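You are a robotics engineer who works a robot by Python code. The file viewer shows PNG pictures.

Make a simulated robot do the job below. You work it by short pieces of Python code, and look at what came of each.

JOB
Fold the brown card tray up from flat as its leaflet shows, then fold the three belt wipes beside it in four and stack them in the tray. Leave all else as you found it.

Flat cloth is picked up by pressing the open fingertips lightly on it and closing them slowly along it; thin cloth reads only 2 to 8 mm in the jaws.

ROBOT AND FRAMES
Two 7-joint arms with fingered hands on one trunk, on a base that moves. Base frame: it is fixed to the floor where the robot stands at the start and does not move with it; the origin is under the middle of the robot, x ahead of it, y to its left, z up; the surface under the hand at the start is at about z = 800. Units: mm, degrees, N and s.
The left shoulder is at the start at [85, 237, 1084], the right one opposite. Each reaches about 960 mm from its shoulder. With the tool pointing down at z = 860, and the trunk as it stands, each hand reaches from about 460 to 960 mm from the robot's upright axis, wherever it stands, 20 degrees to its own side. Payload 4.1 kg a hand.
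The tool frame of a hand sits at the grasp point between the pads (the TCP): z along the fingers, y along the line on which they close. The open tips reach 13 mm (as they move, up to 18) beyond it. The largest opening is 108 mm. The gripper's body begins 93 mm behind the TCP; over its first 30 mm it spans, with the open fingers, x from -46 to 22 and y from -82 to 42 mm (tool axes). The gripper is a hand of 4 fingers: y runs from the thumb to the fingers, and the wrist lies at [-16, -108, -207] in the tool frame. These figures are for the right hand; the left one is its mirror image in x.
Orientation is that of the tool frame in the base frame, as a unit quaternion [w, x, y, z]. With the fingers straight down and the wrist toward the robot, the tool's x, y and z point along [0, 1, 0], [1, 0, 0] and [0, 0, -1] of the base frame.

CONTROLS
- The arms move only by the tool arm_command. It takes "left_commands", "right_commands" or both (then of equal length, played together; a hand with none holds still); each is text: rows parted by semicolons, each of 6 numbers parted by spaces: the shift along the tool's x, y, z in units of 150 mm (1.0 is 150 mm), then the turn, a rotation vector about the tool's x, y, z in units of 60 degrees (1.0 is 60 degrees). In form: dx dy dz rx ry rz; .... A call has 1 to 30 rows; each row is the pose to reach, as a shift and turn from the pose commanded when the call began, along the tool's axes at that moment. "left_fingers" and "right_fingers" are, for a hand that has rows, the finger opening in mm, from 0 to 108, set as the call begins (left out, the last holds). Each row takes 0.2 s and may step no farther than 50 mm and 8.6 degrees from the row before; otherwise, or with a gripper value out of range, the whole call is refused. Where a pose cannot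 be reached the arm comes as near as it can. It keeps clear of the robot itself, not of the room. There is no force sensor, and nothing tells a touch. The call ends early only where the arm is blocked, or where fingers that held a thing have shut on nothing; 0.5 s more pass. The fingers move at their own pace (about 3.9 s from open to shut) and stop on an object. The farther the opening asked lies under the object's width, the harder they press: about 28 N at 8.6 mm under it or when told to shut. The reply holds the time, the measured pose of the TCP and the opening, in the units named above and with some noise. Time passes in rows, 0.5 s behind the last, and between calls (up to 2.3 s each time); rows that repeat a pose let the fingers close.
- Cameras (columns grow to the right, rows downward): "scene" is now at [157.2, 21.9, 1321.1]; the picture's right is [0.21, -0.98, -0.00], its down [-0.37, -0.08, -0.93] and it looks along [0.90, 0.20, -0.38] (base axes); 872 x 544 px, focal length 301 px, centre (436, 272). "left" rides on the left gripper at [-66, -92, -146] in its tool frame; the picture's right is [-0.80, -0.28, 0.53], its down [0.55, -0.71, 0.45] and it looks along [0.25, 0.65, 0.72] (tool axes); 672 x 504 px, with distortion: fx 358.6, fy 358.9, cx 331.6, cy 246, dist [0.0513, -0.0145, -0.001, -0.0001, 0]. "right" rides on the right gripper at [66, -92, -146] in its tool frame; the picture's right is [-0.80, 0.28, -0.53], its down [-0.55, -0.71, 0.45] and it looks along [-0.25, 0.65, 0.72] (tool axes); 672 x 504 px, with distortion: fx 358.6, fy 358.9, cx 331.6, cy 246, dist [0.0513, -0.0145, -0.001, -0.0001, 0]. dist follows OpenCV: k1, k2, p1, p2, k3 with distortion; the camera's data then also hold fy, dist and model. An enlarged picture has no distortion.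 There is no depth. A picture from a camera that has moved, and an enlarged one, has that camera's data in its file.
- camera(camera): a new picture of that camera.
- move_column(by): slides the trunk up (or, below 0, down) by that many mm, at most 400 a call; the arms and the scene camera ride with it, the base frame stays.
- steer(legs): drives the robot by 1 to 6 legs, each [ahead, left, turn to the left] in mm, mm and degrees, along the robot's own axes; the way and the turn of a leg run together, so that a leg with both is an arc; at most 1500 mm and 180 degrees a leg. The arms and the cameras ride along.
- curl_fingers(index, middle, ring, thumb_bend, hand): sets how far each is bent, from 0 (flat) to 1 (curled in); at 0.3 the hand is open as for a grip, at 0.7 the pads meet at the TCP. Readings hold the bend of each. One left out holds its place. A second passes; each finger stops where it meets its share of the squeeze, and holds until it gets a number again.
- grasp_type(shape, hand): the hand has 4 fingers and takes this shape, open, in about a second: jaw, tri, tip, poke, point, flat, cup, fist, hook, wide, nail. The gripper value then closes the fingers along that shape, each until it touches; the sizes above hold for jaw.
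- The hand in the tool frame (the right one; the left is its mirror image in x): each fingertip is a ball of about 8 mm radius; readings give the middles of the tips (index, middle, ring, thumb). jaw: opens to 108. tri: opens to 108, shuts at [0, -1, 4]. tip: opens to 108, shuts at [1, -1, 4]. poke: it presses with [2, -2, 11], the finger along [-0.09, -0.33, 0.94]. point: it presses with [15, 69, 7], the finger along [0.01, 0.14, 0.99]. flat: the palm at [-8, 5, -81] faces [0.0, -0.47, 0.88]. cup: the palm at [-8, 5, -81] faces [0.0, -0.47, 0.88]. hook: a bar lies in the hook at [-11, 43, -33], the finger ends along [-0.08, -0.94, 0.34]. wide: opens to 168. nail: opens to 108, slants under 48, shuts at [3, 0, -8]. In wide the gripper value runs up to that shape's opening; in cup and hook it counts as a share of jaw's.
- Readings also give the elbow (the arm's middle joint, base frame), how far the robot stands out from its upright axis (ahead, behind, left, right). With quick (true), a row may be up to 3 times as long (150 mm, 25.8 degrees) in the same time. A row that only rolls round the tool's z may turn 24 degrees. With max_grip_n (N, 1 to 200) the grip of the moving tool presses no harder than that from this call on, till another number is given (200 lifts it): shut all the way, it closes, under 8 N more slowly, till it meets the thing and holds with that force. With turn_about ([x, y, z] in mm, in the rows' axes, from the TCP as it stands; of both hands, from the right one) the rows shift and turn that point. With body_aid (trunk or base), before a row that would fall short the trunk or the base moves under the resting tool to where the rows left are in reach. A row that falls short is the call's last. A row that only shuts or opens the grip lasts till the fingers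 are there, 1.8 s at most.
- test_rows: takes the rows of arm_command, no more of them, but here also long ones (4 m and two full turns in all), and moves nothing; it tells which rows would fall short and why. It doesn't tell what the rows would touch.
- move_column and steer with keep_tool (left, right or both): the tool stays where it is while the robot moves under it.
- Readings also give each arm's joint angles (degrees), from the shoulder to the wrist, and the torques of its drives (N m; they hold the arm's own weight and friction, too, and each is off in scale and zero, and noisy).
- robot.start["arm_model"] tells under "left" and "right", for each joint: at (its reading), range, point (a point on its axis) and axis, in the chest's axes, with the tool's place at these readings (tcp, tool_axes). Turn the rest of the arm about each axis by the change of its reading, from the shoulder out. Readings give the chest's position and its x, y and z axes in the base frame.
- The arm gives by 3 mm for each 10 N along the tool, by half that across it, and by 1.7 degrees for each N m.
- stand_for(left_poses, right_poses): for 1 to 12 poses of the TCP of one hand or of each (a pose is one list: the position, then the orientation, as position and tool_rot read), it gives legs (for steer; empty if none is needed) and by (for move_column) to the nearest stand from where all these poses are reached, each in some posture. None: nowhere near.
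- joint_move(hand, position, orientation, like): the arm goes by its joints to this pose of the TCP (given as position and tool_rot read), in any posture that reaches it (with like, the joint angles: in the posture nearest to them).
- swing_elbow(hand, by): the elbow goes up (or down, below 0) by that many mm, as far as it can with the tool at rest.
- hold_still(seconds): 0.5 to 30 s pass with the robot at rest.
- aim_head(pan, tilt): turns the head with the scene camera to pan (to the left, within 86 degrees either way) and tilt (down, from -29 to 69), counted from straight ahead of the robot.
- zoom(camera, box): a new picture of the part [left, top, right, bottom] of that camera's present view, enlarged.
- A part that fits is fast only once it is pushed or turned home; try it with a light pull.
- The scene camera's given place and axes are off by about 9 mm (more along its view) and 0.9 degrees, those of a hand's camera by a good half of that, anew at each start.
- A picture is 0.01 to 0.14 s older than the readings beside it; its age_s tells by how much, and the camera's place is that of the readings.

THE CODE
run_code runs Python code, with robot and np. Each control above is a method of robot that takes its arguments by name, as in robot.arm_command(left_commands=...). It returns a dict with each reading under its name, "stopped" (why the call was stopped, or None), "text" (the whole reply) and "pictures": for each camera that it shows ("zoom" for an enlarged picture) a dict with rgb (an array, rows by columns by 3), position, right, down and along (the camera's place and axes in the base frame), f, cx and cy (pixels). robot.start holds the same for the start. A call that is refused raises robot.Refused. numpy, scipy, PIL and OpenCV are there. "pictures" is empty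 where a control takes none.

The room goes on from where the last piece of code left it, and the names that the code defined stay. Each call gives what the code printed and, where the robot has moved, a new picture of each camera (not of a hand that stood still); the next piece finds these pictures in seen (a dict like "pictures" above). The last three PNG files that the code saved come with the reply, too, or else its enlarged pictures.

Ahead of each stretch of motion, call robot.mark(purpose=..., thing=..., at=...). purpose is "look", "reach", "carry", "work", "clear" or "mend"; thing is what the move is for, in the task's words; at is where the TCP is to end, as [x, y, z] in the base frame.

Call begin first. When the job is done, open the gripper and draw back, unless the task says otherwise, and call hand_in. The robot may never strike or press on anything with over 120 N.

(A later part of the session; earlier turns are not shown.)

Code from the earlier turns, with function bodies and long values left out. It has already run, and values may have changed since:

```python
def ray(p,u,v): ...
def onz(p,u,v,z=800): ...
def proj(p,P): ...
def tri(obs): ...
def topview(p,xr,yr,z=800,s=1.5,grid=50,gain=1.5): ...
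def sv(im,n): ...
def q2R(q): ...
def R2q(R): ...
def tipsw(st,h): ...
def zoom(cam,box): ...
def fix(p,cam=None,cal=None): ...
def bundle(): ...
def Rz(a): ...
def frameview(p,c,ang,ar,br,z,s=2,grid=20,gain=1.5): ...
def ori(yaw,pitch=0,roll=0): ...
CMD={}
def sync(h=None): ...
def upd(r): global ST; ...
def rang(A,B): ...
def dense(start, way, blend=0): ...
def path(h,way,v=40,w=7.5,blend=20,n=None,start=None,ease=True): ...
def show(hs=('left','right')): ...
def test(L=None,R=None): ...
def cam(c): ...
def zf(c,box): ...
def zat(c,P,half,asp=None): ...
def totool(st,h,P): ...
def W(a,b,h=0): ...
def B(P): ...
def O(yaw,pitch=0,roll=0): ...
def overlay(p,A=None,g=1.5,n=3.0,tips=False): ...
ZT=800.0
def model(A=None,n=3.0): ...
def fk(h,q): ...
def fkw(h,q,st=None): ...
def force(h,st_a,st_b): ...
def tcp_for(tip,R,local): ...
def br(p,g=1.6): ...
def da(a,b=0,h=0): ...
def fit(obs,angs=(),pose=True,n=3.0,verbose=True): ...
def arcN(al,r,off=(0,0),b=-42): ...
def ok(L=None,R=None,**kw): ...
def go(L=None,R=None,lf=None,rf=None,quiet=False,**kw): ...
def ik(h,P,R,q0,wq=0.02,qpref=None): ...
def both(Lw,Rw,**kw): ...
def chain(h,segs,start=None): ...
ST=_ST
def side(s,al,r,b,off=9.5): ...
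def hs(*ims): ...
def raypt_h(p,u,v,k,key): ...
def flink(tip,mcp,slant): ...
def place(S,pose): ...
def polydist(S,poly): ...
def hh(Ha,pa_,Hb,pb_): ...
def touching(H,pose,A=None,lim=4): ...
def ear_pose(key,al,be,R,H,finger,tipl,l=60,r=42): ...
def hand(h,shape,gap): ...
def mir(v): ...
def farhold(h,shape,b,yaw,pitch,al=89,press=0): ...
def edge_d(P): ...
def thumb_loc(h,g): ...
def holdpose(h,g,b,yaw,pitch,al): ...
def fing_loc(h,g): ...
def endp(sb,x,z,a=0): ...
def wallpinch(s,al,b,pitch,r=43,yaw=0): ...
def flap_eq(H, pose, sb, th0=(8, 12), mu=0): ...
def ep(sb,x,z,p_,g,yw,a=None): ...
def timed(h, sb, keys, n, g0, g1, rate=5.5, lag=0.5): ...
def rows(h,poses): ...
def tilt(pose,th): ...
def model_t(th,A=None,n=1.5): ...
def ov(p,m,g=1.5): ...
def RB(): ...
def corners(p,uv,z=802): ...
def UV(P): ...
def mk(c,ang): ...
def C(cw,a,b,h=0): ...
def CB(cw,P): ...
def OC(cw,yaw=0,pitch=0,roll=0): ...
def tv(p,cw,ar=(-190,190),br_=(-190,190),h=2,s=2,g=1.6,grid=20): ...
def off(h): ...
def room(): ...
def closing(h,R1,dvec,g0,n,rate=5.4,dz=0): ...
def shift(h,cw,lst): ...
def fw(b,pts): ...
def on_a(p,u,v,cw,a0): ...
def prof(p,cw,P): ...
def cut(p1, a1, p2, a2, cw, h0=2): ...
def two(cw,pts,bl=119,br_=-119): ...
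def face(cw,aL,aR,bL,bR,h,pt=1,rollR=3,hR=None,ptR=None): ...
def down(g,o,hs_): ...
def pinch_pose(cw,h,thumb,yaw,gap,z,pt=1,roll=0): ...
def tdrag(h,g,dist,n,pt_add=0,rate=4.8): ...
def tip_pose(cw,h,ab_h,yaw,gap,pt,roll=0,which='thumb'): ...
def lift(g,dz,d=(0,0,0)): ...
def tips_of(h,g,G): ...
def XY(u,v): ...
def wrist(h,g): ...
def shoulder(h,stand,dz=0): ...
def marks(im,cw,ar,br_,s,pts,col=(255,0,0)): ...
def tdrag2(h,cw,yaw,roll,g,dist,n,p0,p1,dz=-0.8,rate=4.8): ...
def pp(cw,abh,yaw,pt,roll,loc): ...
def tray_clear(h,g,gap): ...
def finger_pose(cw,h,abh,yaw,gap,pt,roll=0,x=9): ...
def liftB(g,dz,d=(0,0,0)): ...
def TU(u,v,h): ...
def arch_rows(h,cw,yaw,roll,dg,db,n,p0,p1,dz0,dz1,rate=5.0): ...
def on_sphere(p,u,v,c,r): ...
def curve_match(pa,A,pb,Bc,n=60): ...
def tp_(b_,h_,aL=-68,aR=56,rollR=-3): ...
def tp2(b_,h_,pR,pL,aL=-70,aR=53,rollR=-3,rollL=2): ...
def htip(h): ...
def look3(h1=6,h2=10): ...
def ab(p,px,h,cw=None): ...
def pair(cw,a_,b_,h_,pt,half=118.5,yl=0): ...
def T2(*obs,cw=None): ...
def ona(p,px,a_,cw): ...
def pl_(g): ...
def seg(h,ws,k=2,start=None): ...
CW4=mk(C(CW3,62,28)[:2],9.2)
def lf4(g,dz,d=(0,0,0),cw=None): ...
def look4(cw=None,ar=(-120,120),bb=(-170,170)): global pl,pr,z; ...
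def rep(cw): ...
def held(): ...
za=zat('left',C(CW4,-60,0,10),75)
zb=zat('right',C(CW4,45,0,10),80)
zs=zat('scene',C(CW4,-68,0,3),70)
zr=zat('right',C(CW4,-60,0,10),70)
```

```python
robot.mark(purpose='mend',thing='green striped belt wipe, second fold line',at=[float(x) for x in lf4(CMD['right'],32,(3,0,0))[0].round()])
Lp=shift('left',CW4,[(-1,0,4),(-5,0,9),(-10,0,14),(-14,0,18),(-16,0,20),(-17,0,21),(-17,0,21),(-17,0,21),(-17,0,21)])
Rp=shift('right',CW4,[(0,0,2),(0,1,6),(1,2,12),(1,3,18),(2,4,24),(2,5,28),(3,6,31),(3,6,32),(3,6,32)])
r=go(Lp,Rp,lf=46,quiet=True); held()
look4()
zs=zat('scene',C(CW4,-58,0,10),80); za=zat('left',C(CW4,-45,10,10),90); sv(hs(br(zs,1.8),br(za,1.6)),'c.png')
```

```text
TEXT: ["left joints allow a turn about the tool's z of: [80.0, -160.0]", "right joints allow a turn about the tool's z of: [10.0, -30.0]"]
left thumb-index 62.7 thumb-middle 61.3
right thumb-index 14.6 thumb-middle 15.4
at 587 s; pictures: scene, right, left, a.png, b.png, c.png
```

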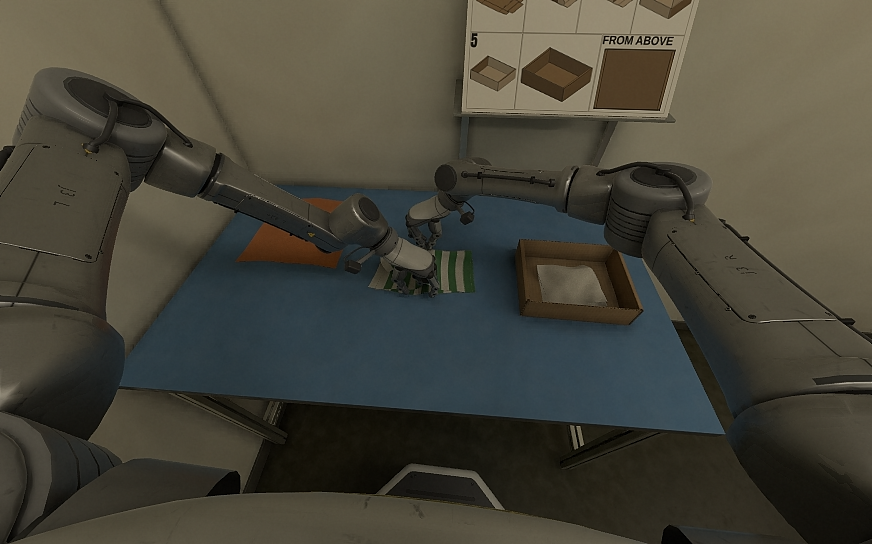

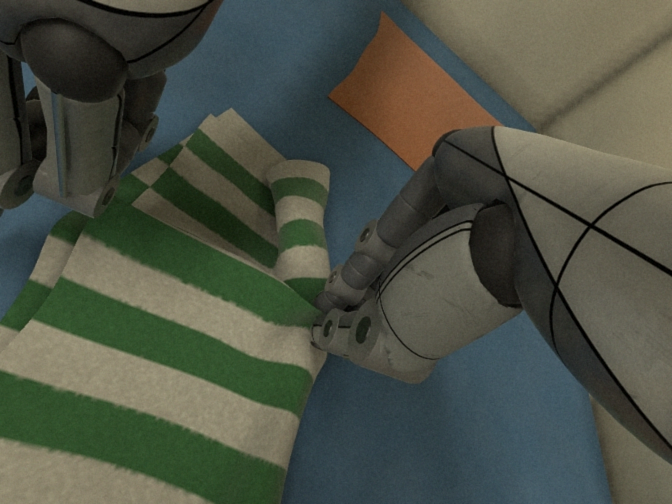

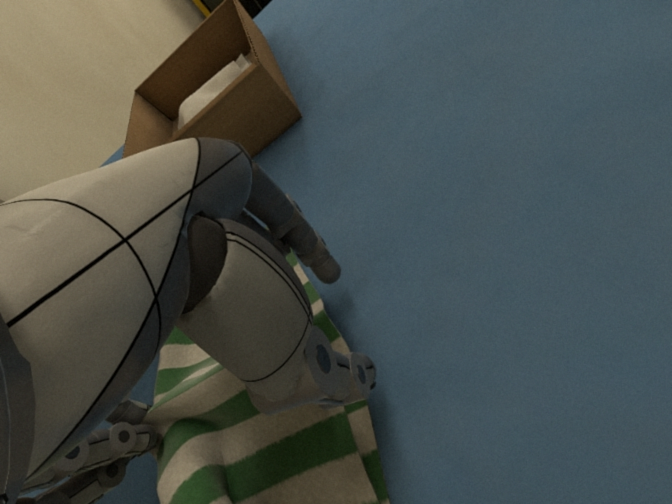

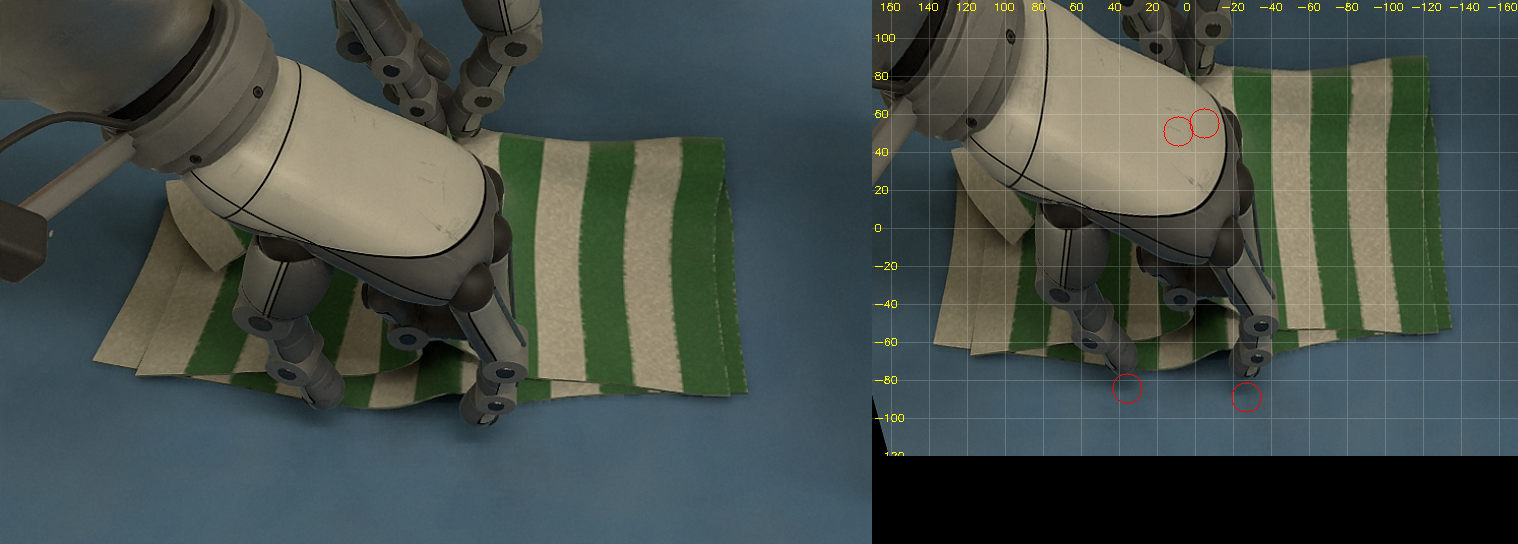

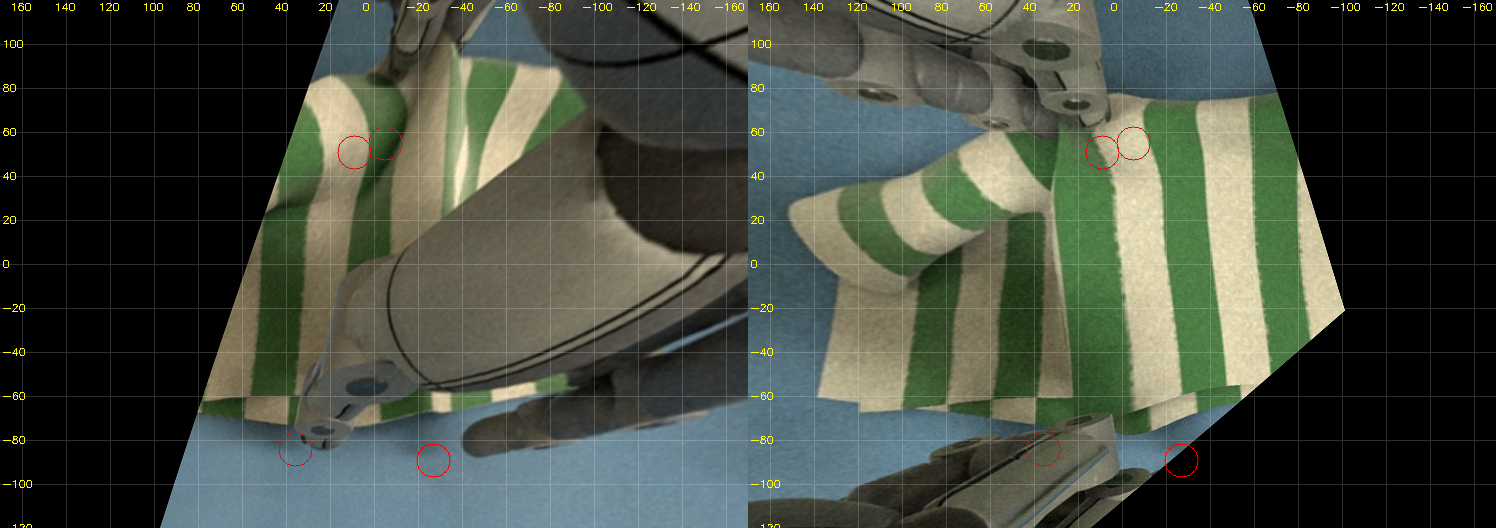

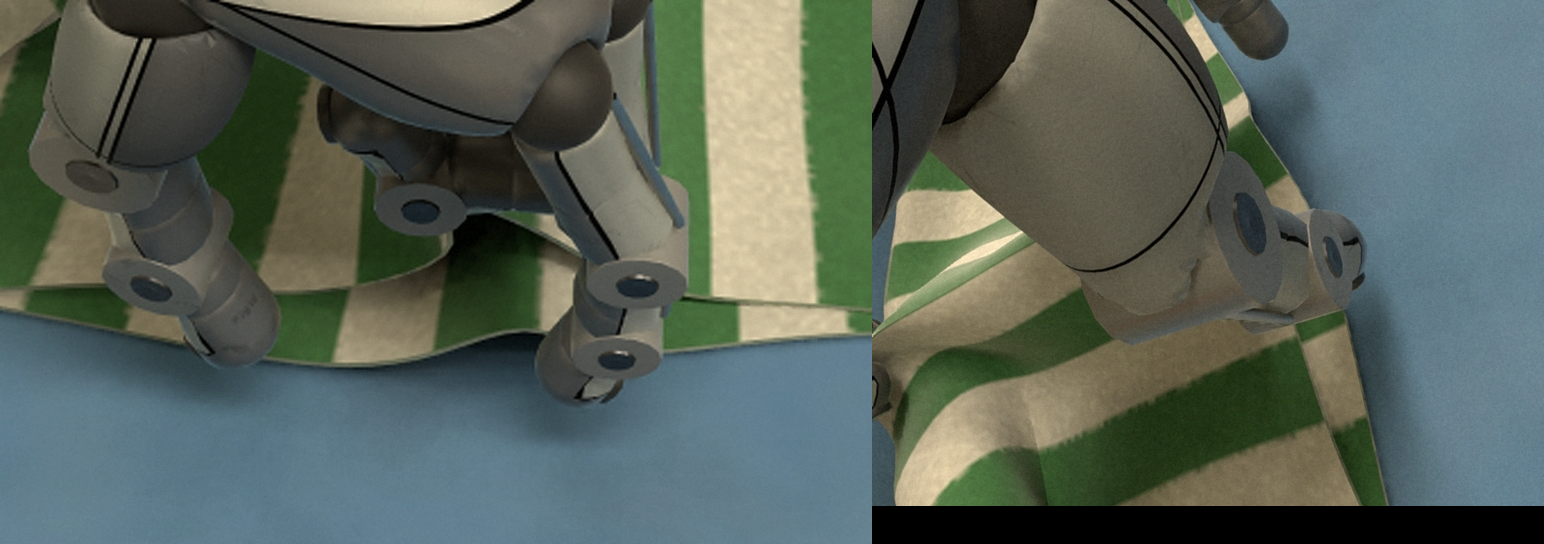

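```python
za=zat('left',C(CW4,-62,5,3),85); zs=zat('scene',C(CW4,-62,0,3),80); zr=zat('right',C(CW4,-62,5,3),85)
ims=[tv(p,CW4,(-85,-40),(-65,65),h=2.5,s=9,g=1.7,grid=10) for p in (za,zs,zr)]
sv(np.vstack(ims),'a.png')
```

```text
at 587 s; pictures: a.png
```

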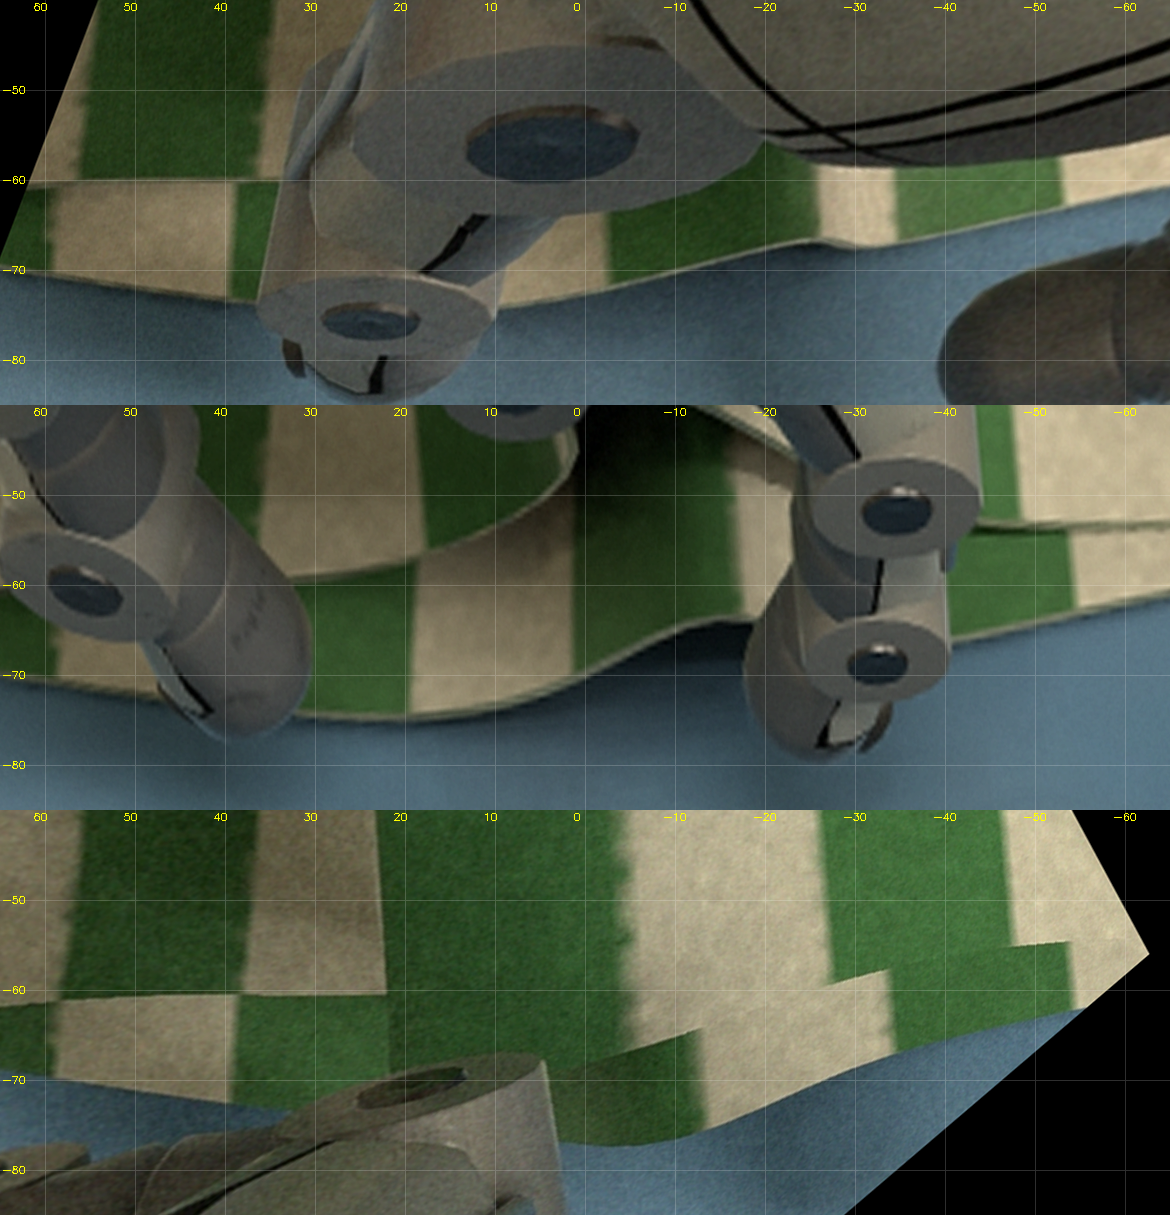

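```python
ref=dict(ST); oL2=off('left')*[1,1,0]
gL=(C(CW4,-64.7,4.6,12.3),OC(CW4,-84.5,2.0,0))
robot.mark(purpose='reach',thing='green striped belt wipe, lower layer at the middle',at=[float(x) for x in gL[0].round()])
Lp=path('left',[lf4((gL[0]-oL2,gL[1]),15,(-4,0,0)),lf4((gL[0]-oL2,gL[1]),5,(-0.5,0,0))],v=9,w=3,blend=6)+down(gL,oL2,(14,12.3))
r=go(Lp,quiet=True); print(force('left',ref,ST),off('left').round(1),CB(CW4,tipsw(ST,'left')).round(1).tolist())
za=zat('left',C(CW4,-62,5,3),75); zs=zat('scene',C(CW4,-62,0,3),70); sv(hs(br(zs,1.8),br(za,1.6)),'c.png')
```

```text
TEXT: ["left joints allow a turn about the tool's z of: [80.0, -160.0]"]
[-1.1  0.7  5.1] [-0.1 -0.3  1.6] [[-62.1, -25.9, 10.1], [-55.6, 10.3, 64.8], [-37.5, 15.8, 73.8], [-64.2, 36.7, 10.1]]
at 589 s; pictures: scene, left, c.png
```

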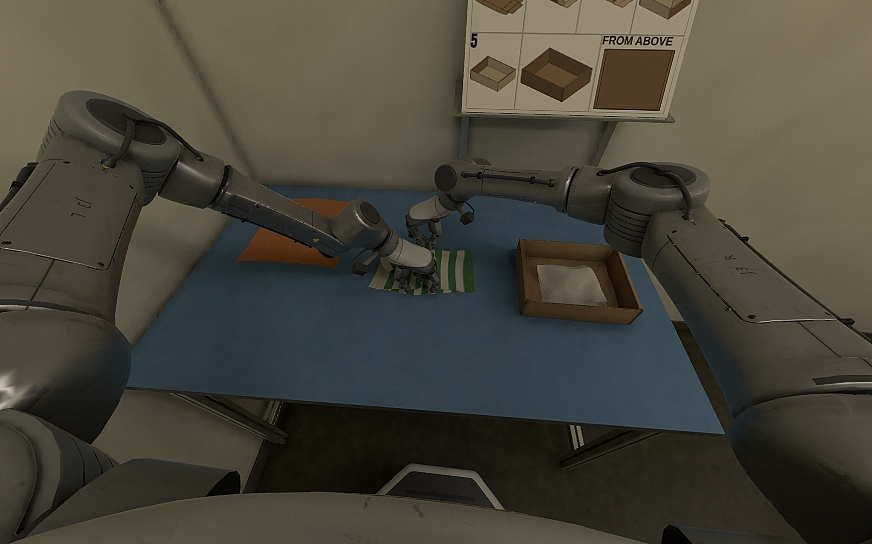

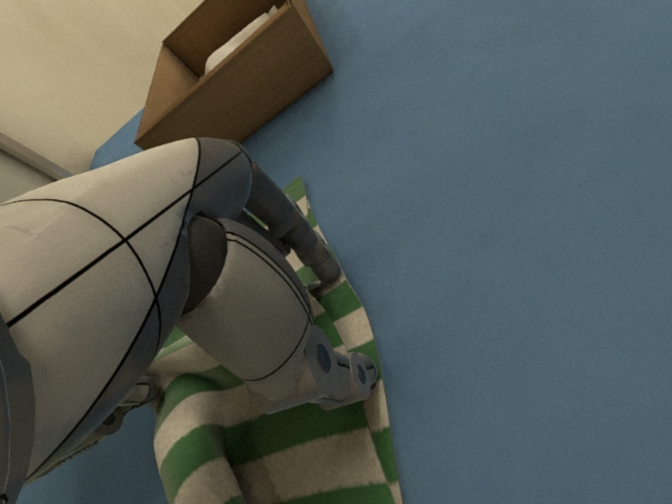

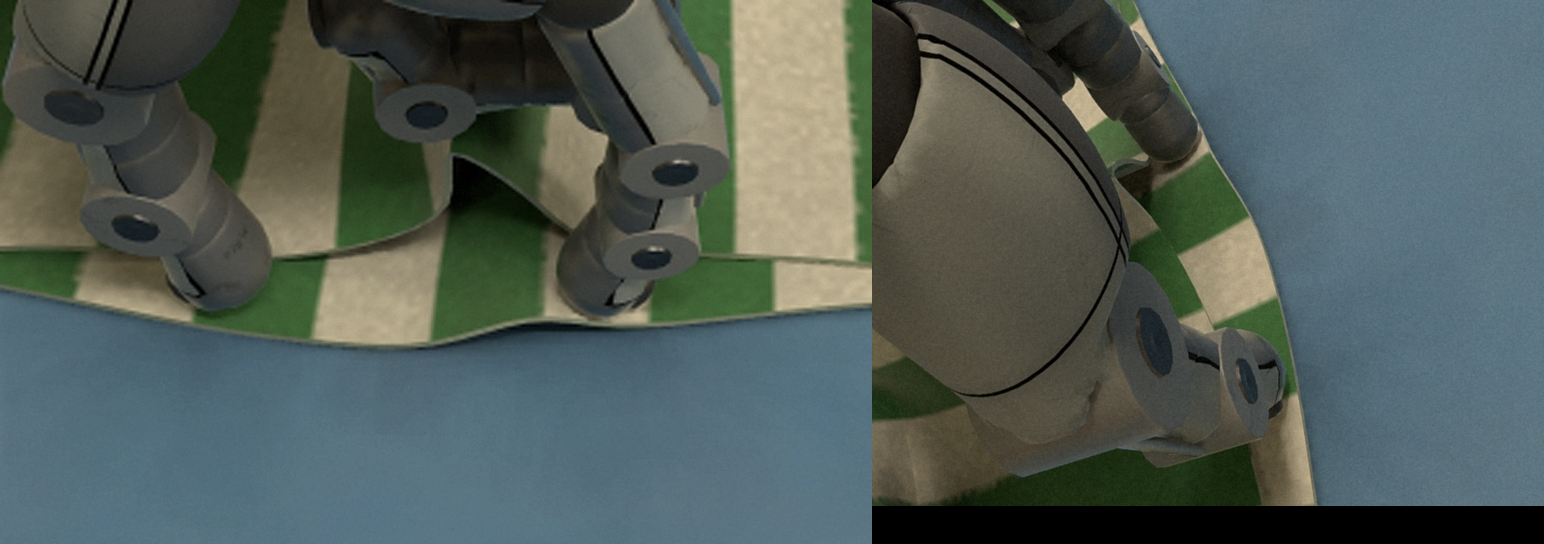

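```python
r=go(L=tdrag2('left',CW4,-84.5,0,24,14,6,2.0,2.2,dz=-0.2),lf=22,quiet=True)
print(force('left',ref,ST),off('left').round(1),ST['left_finger_gap'],ST['left_fingertips'],CB(CW4,tipsw(ST,'left')).round(1).tolist())
za=zat('left',C(CW4,-62,5,3),75); zs=zat('scene',C(CW4,-62,0,3),70); sv(hs(br(zs,1.8),br(za,1.6)),'c.png')
```

```text
STOPPED: stopped in row 6 (left hand): the held thing left the tool; the commanded pose is now the measured one
TEXT: ["left joints allow a turn about the tool's z of: [70.0, -160.0]", 'stopped in row 6 (left hand): the held thing left the tool; the commanded pose is now the measured one']
left pos [594.7 211.8 813.9] err [-1.   0.2  1.8] aerr 0.3 gap 23.0 q [84.9, 48.2, -122.6, 95.5, -12.3, 13.8, 85.6] elb [407.0, 525.0, 1233.0]
   tips [[0.2, 17.0, 4.0], [9.5, -4.3, -50.9], [27.9, -6.8, -60.2], [1.0, -20.1, 2.9]] tq [20.94, 6.8, 7.31, 0.42, 0.37, 0.2, -0.01]
right pos [709.  248.7 844.7] err [ 0.   0.  -0.3] aerr 0.2 gap 0.0 q [80.1, 21.4, -84.1, 67.3, 112.2, -44.1, -42.4] elb [548.0, -125.0, 1164.0]
   tips [[4.5, -0.5, 2.5], [-10.9, -3.7, 3.3], [-26.8, 0.9, 0.1], [0.2, -14.4, 3.0]] tq [25.23, 6.6, 9.81, 0.81, -0.97, 0.42, 0.28]
Traceback (most recent call last):
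  File "code311", line 1, in <module>
    r=go(L=tdrag2('left',CW4,-84.5,0,24,14,6,2.0,2.2,dz=-0.2),lf=22,quiet=True)
  File "code33", line 16, in go
    r=_go(L,R,lf,rf,quiet,**kw)
  File "code10", line 74, in go
    show(); raise RuntimeError('stopped')
            ^^^^^^^^^^^^^^^^^^^^^^^^^^^^^
RuntimeError: stopped
at 591 s; pictures: scene, left
```

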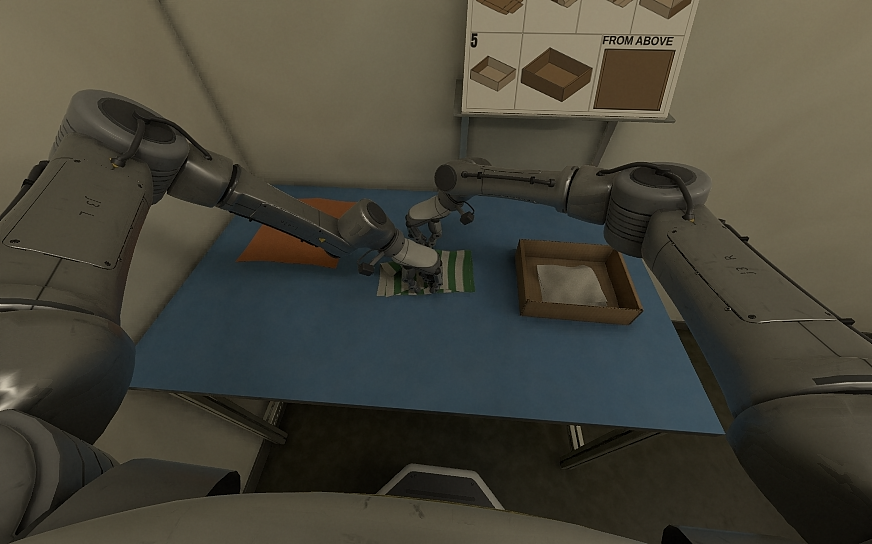

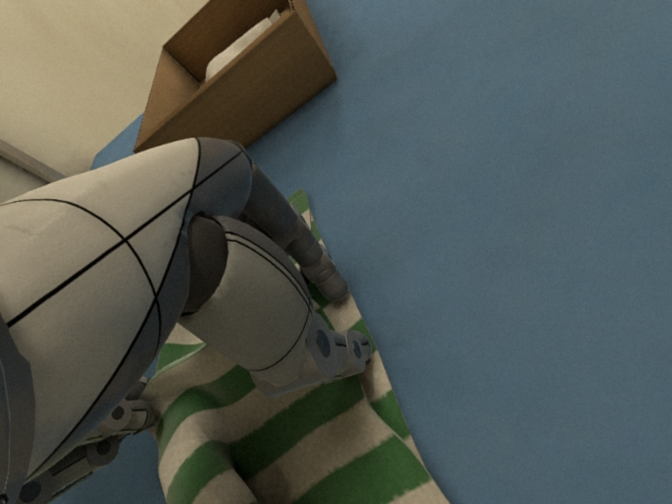

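```python
sync('left'); print(CB(CW4,CMD['left'][0]),CB(CW4,tipsw(ST,'left')).round(1).tolist())
look4()
za=zat('left',C(CW4,-62,-5,3),75); zs=zat('scene',C(CW4,-62,-5,3),70); sv(hs(br(zs,1.8),br(za,1.6)),'c.png')
```

```text
[[-63.96780686  -8.80813495  13.9       ]] [[-62.1, -25.8, 10.5], [-55.0, -1.9, 64.6], [-36.9, 2.7, 73.8], [-64.9, 11.2, 10.3]]
at 593 s; pictures: a.png, b.png, c.png
```

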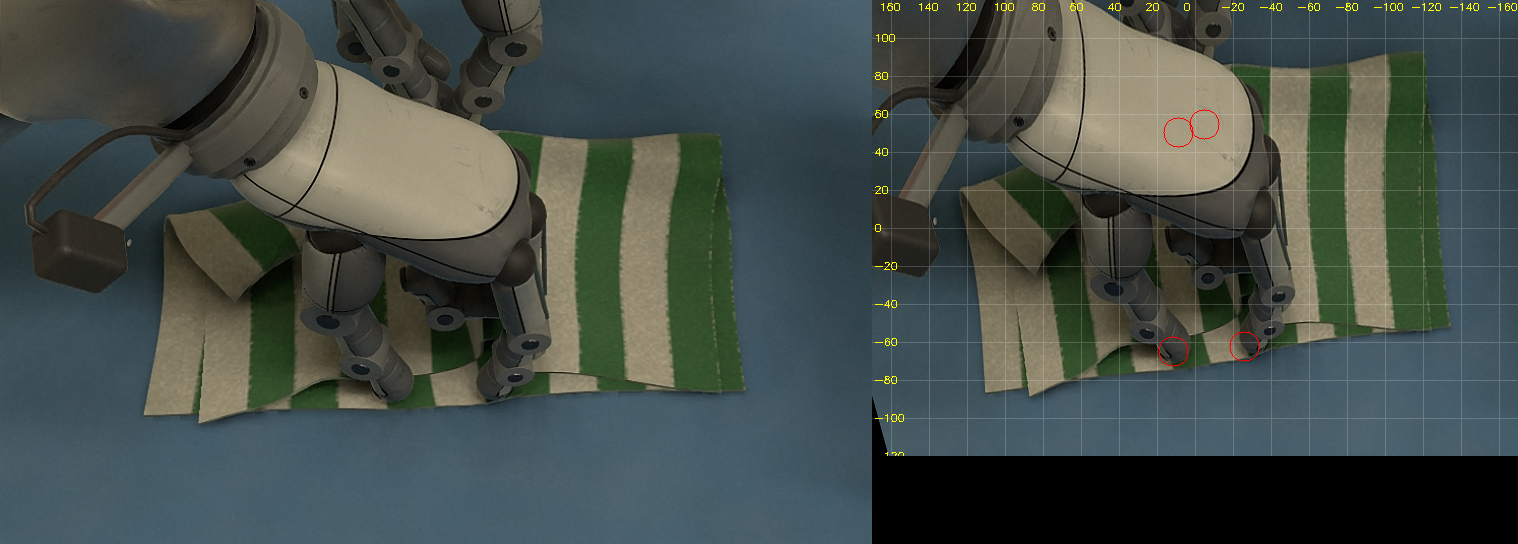

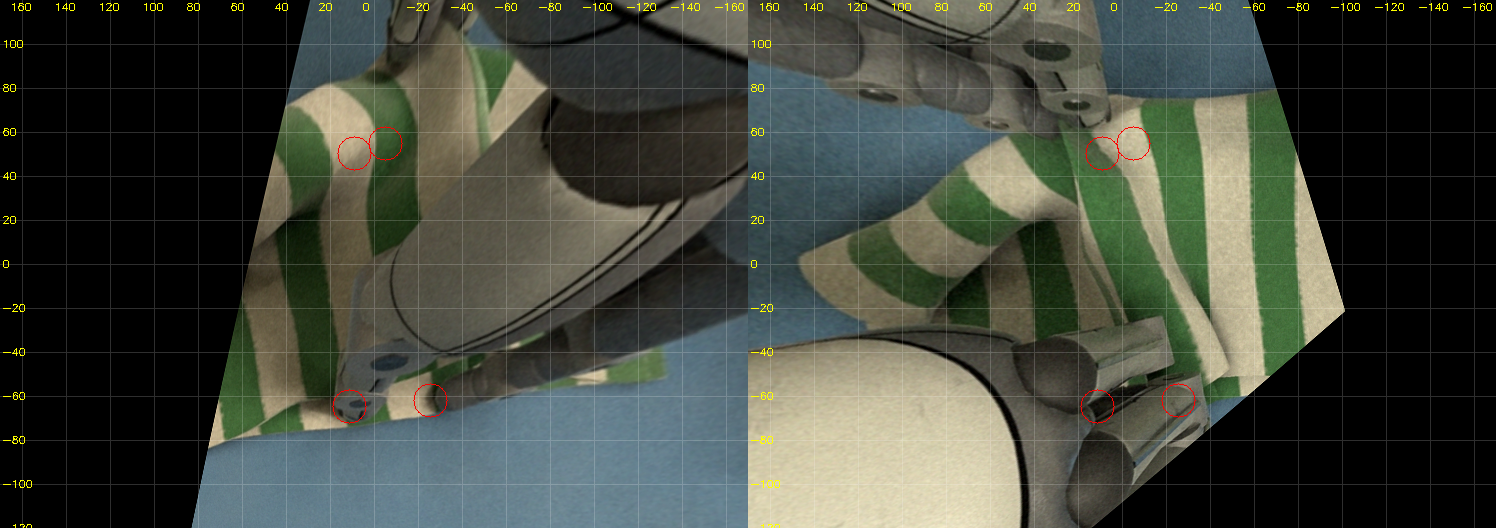

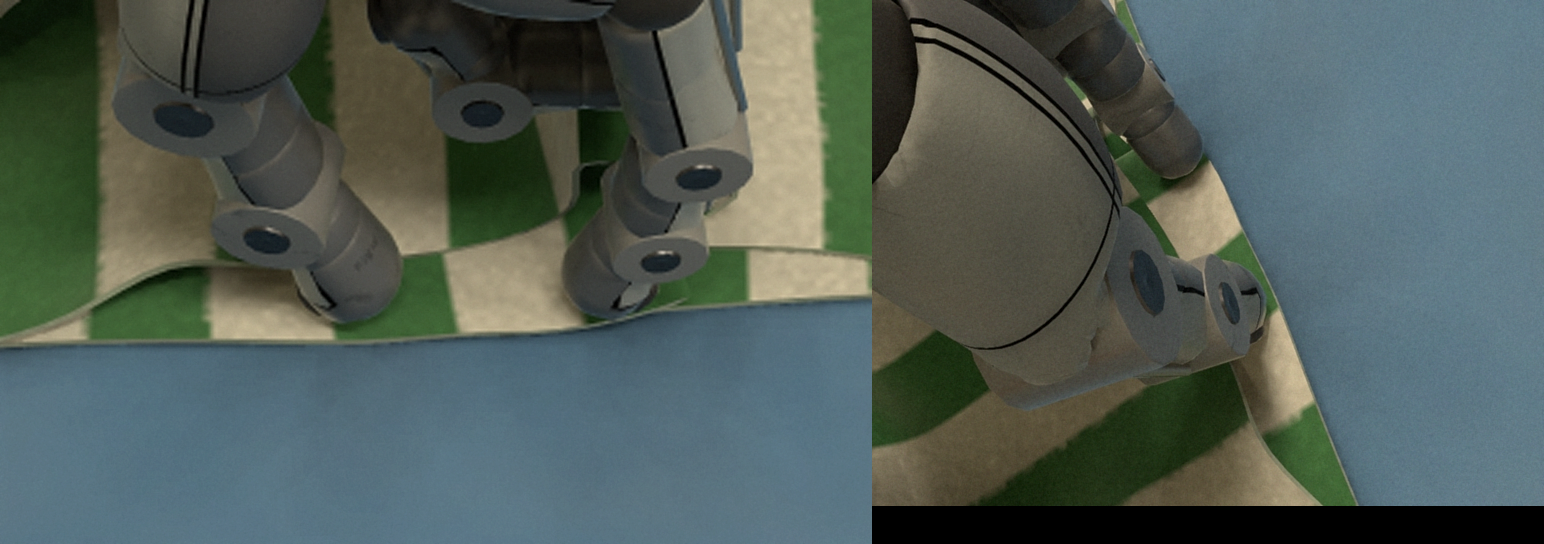

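```python
Pq=CB(CW4,CMD['left'][0])[0]
g0=(C(CW4,Pq[0],Pq[1],11.9),OC(CW4,-84.5,1.2,0))
robot.mark(purpose='mend',thing='green striped belt wipe, lower layer at the middle',at=[float(x) for x in (g0[0]+[0,11,0]).round()])
r=go([g0],quiet=True); print(force('left',ref,ST),off('left').round(1),CB(CW4,tipsw(ST,'left')).round(1).tolist())
try: r=go(L=tdrag2('left',CW4,-84.5,0,23,-12,7,1.2,0.0,dz=0.2),lf=0,quiet=True)
except RuntimeError as e: print(e); sync('left')
held(); print(force('left',ref,ST),off('left').round(1),ST['left_finger_gap'],ST['left_fingertips'],CB(CW4,tipsw(ST,'left')).round(1).tolist())
za=zat('left',C(CW4,-62,-5,3),75); zs=zat('scene',C(CW4,-62,-5,3),70); sv(hs(br(zs,1.8),br(za,1.6)),'c.png')
```

```text
TEXT: ["left joints allow a turn about the tool's z of: [70.0, -160.0]"]
[ 1.  -2.4  7. ] [ 0.1 -1.3  2.2] [[-62.0, -29.7, 10.0], [-55.1, -3.8, 64.9], [-37.0, 0.6, 74.1], [-64.9, 11.2, 11.2]]
TEXT: ["left joints allow a turn about the tool's z of: [70.0, -160.0]"]
left thumb-index 33.3 thumb-middle 56.1
right thumb-index 14.6 thumb-middle 15.4
[ 0.4 -1.9  3.9] [ 0.3 -0.2  0.9] 22.1 [[-1.0, 15.2, 4.1], [9.5, -4.3, -50.9], [27.9, -6.8, -60.2], [1.0, -18.0, 2.8]] [[-64.4, -12.4, 8.9], [-55.6, 8.1, 63.9], [-37.5, 12.3, 73.1], [-65.5, 20.9, 10.2]]
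at 595 s; pictures: scene, left, c.png
```

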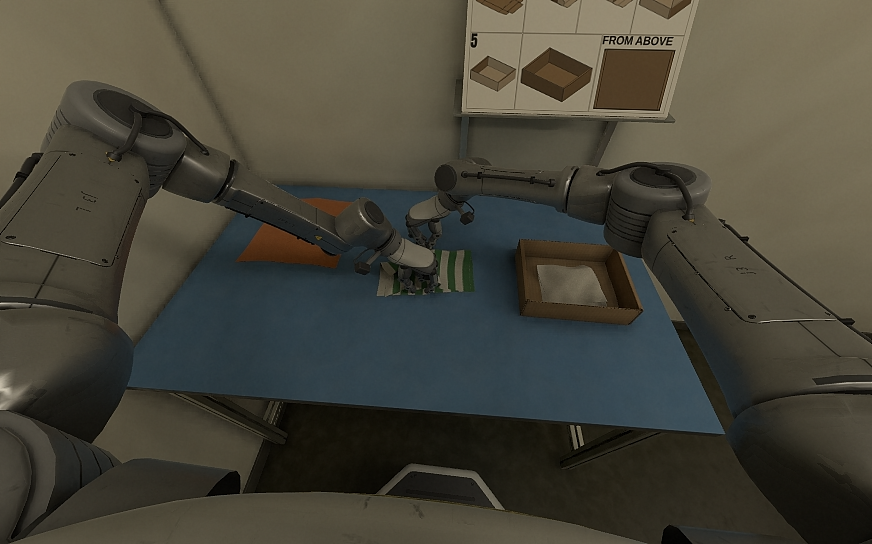

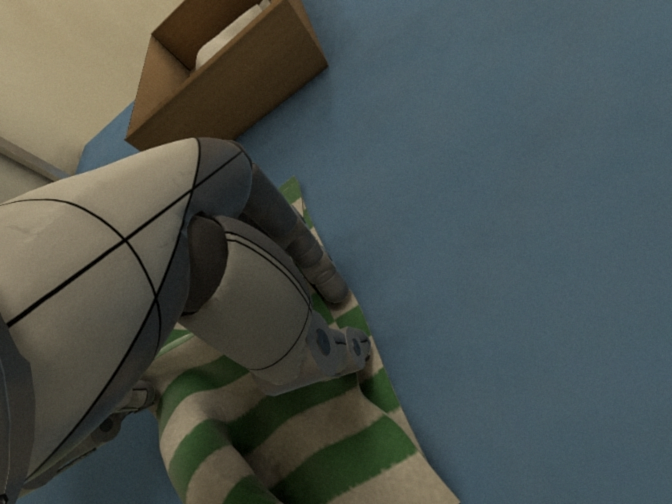

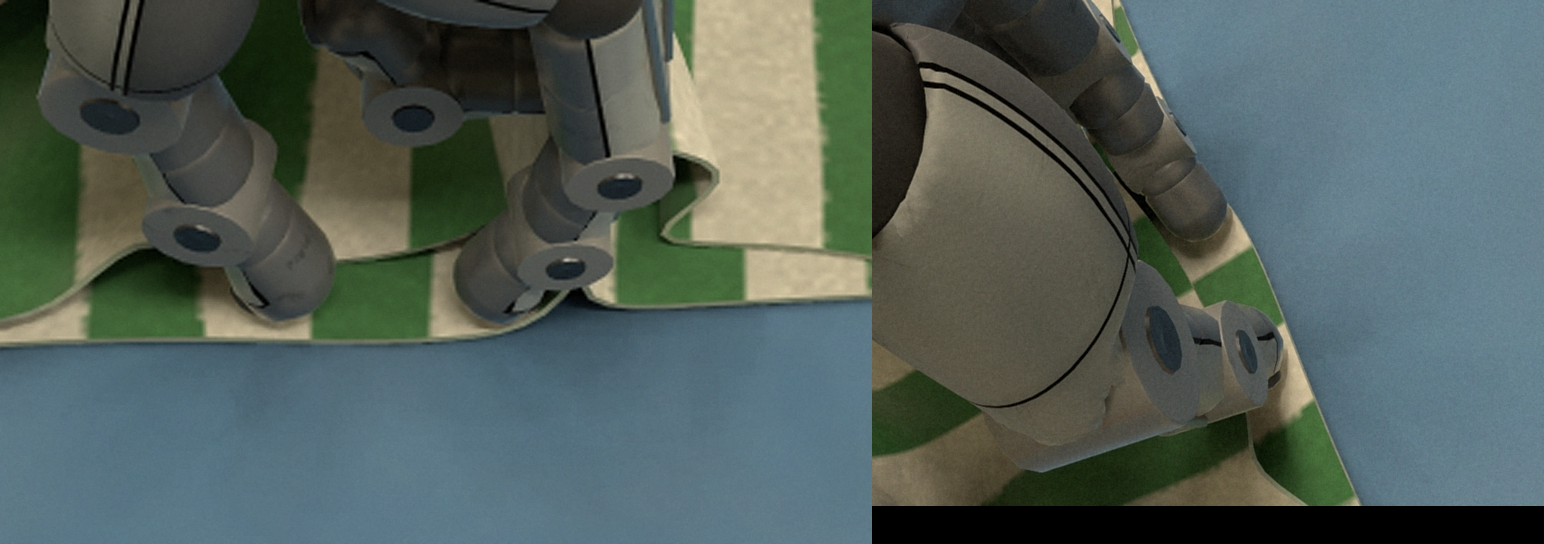

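```python
G=42; tL=np.array([1.5,-G/2-7.0,2.9])
s0=pp(CW4,(-58,72,9.9),-84.5,10,0,tL)
Lp=shift('left',CW4,[(0,0,5),(0,1,12)]); Lp+=path('left',[lf4(Lp[-1],10,(0,12,0)),lf4(s0,20,(0,-8,0)),lf4(s0,8)],start=Lp[-1],v=13,w=4,blend=8)
print(len(Lp),min(hh(hand('left','jaw',G),a,hand('right','jaw',0),CMD['right']) for a in Lp+[s0]))
robot.mark(purpose='mend',thing='green striped belt wipe, top layer',at=[float(x) for x in s0[0].round()])
r=go(Lp,lf=G,quiet=True); ref=dict(ST); print(ST['left_finger_gap'],CB(CW4,tipsw(ST,'left')).round(1).tolist())
look4(); zs=zat('scene',C(CW4,-52,0,3),110); sv(br(zs,1.7),'c.png')
```

```text
8 48.15667443205369
TEXT: ["left joints allow a turn about the tool's z of: [120.0, -170.0]"]
42.8 [[-53.6, 16.5, 25.4], [-48.7, 59.1, 73.9], [-30.6, 64.6, 82.4], [-58.0, 72.6, 15.1]]
at 597 s; pictures: scene, left, a.png, b.png, c.png
```

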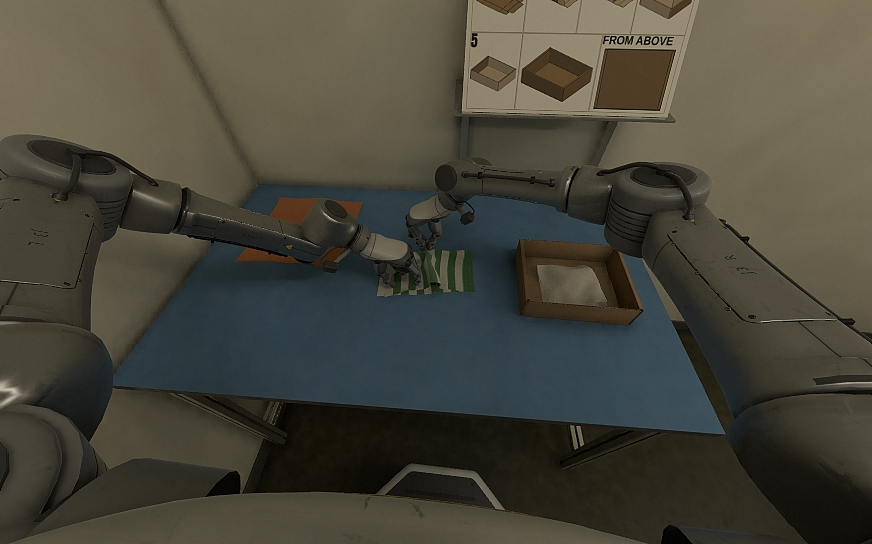

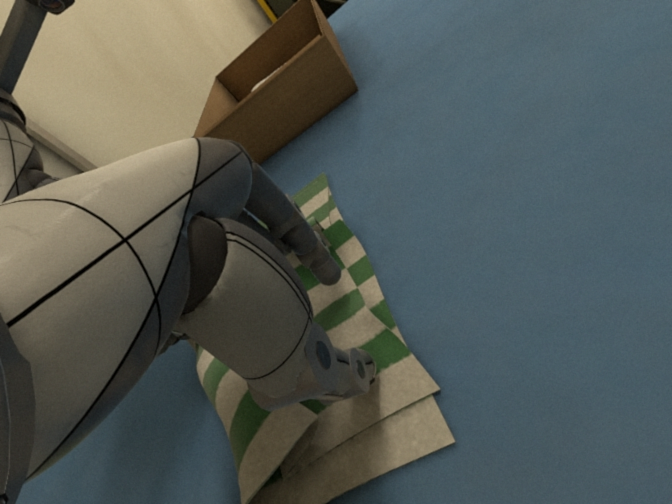

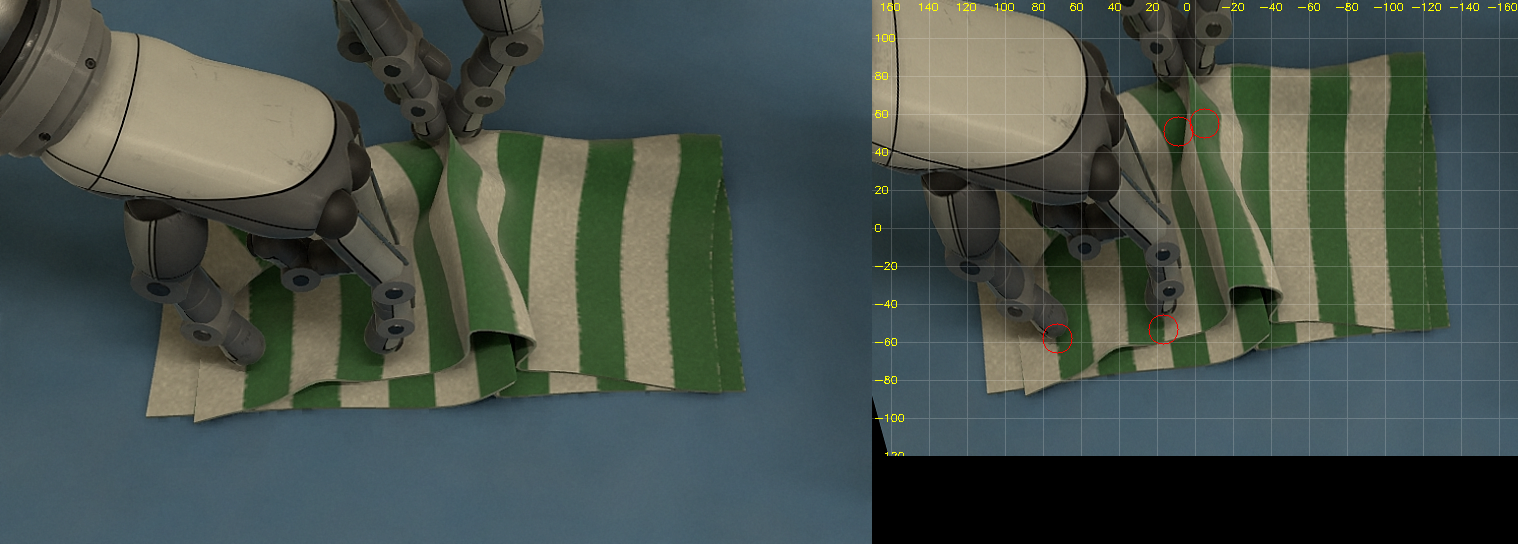

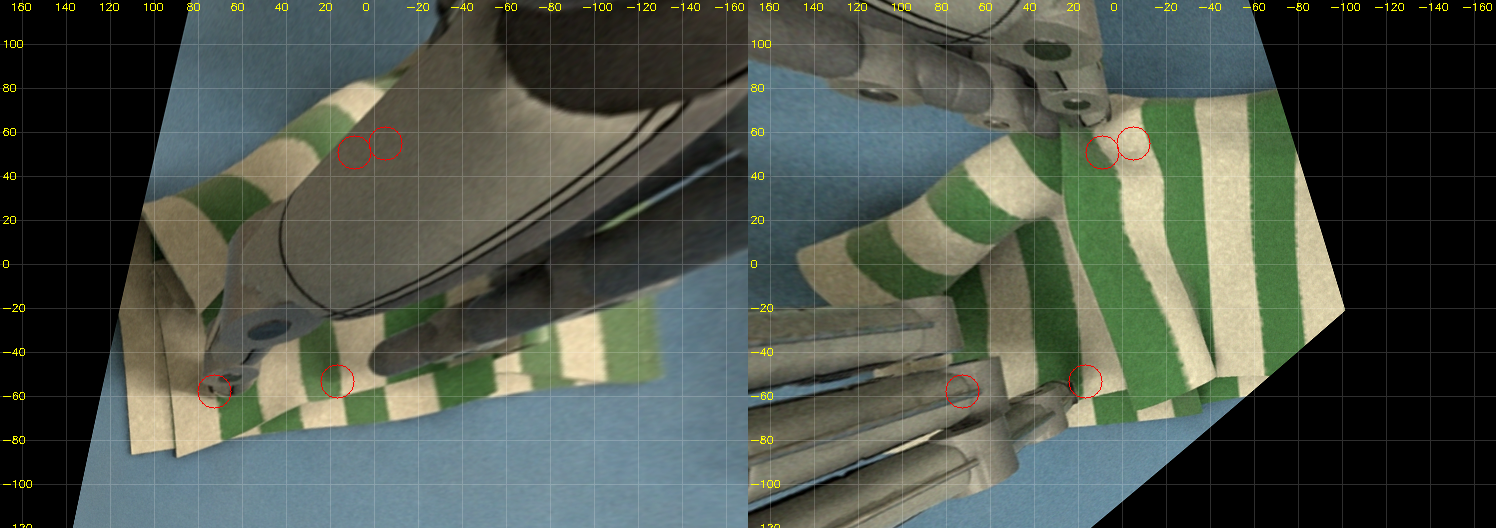

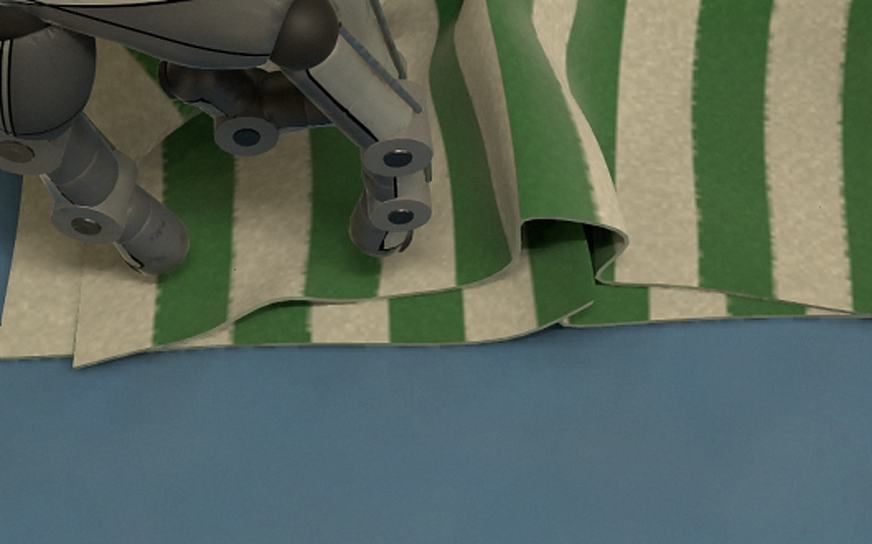

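```python
fr=[0.12,0.35,0.6,0.85,1]
Lp=[lf4(s0,3),lf4(s0,0.8),lf4(s0,0)]+[lf4(s0,0,(4*f,23*f,0)) for f in fr]
r=go(Lp,quiet=True); print(force('left',ref,ST),off('left').round(1),CB(CW4,tipsw(ST,'left')).round(1).tolist())
look4(); zs=zat('scene',C(CW4,-52,0,3),110); sv(br(zs,1.7),'c.png')
```

```text
TEXT: ["left joints allow a turn about the tool's z of: [360.0, -180.0]"]
[ 0.7 -2.1  3. ] [ 0.3 -1.2  0.6] [[-49.4, 38.2, 19.2], [-44.7, 80.7, 67.9], [-26.6, 86.2, 76.4], [-53.8, 93.4, 11.1]]
at 600 s; pictures: scene, left, a.png, b.png, c.png
```

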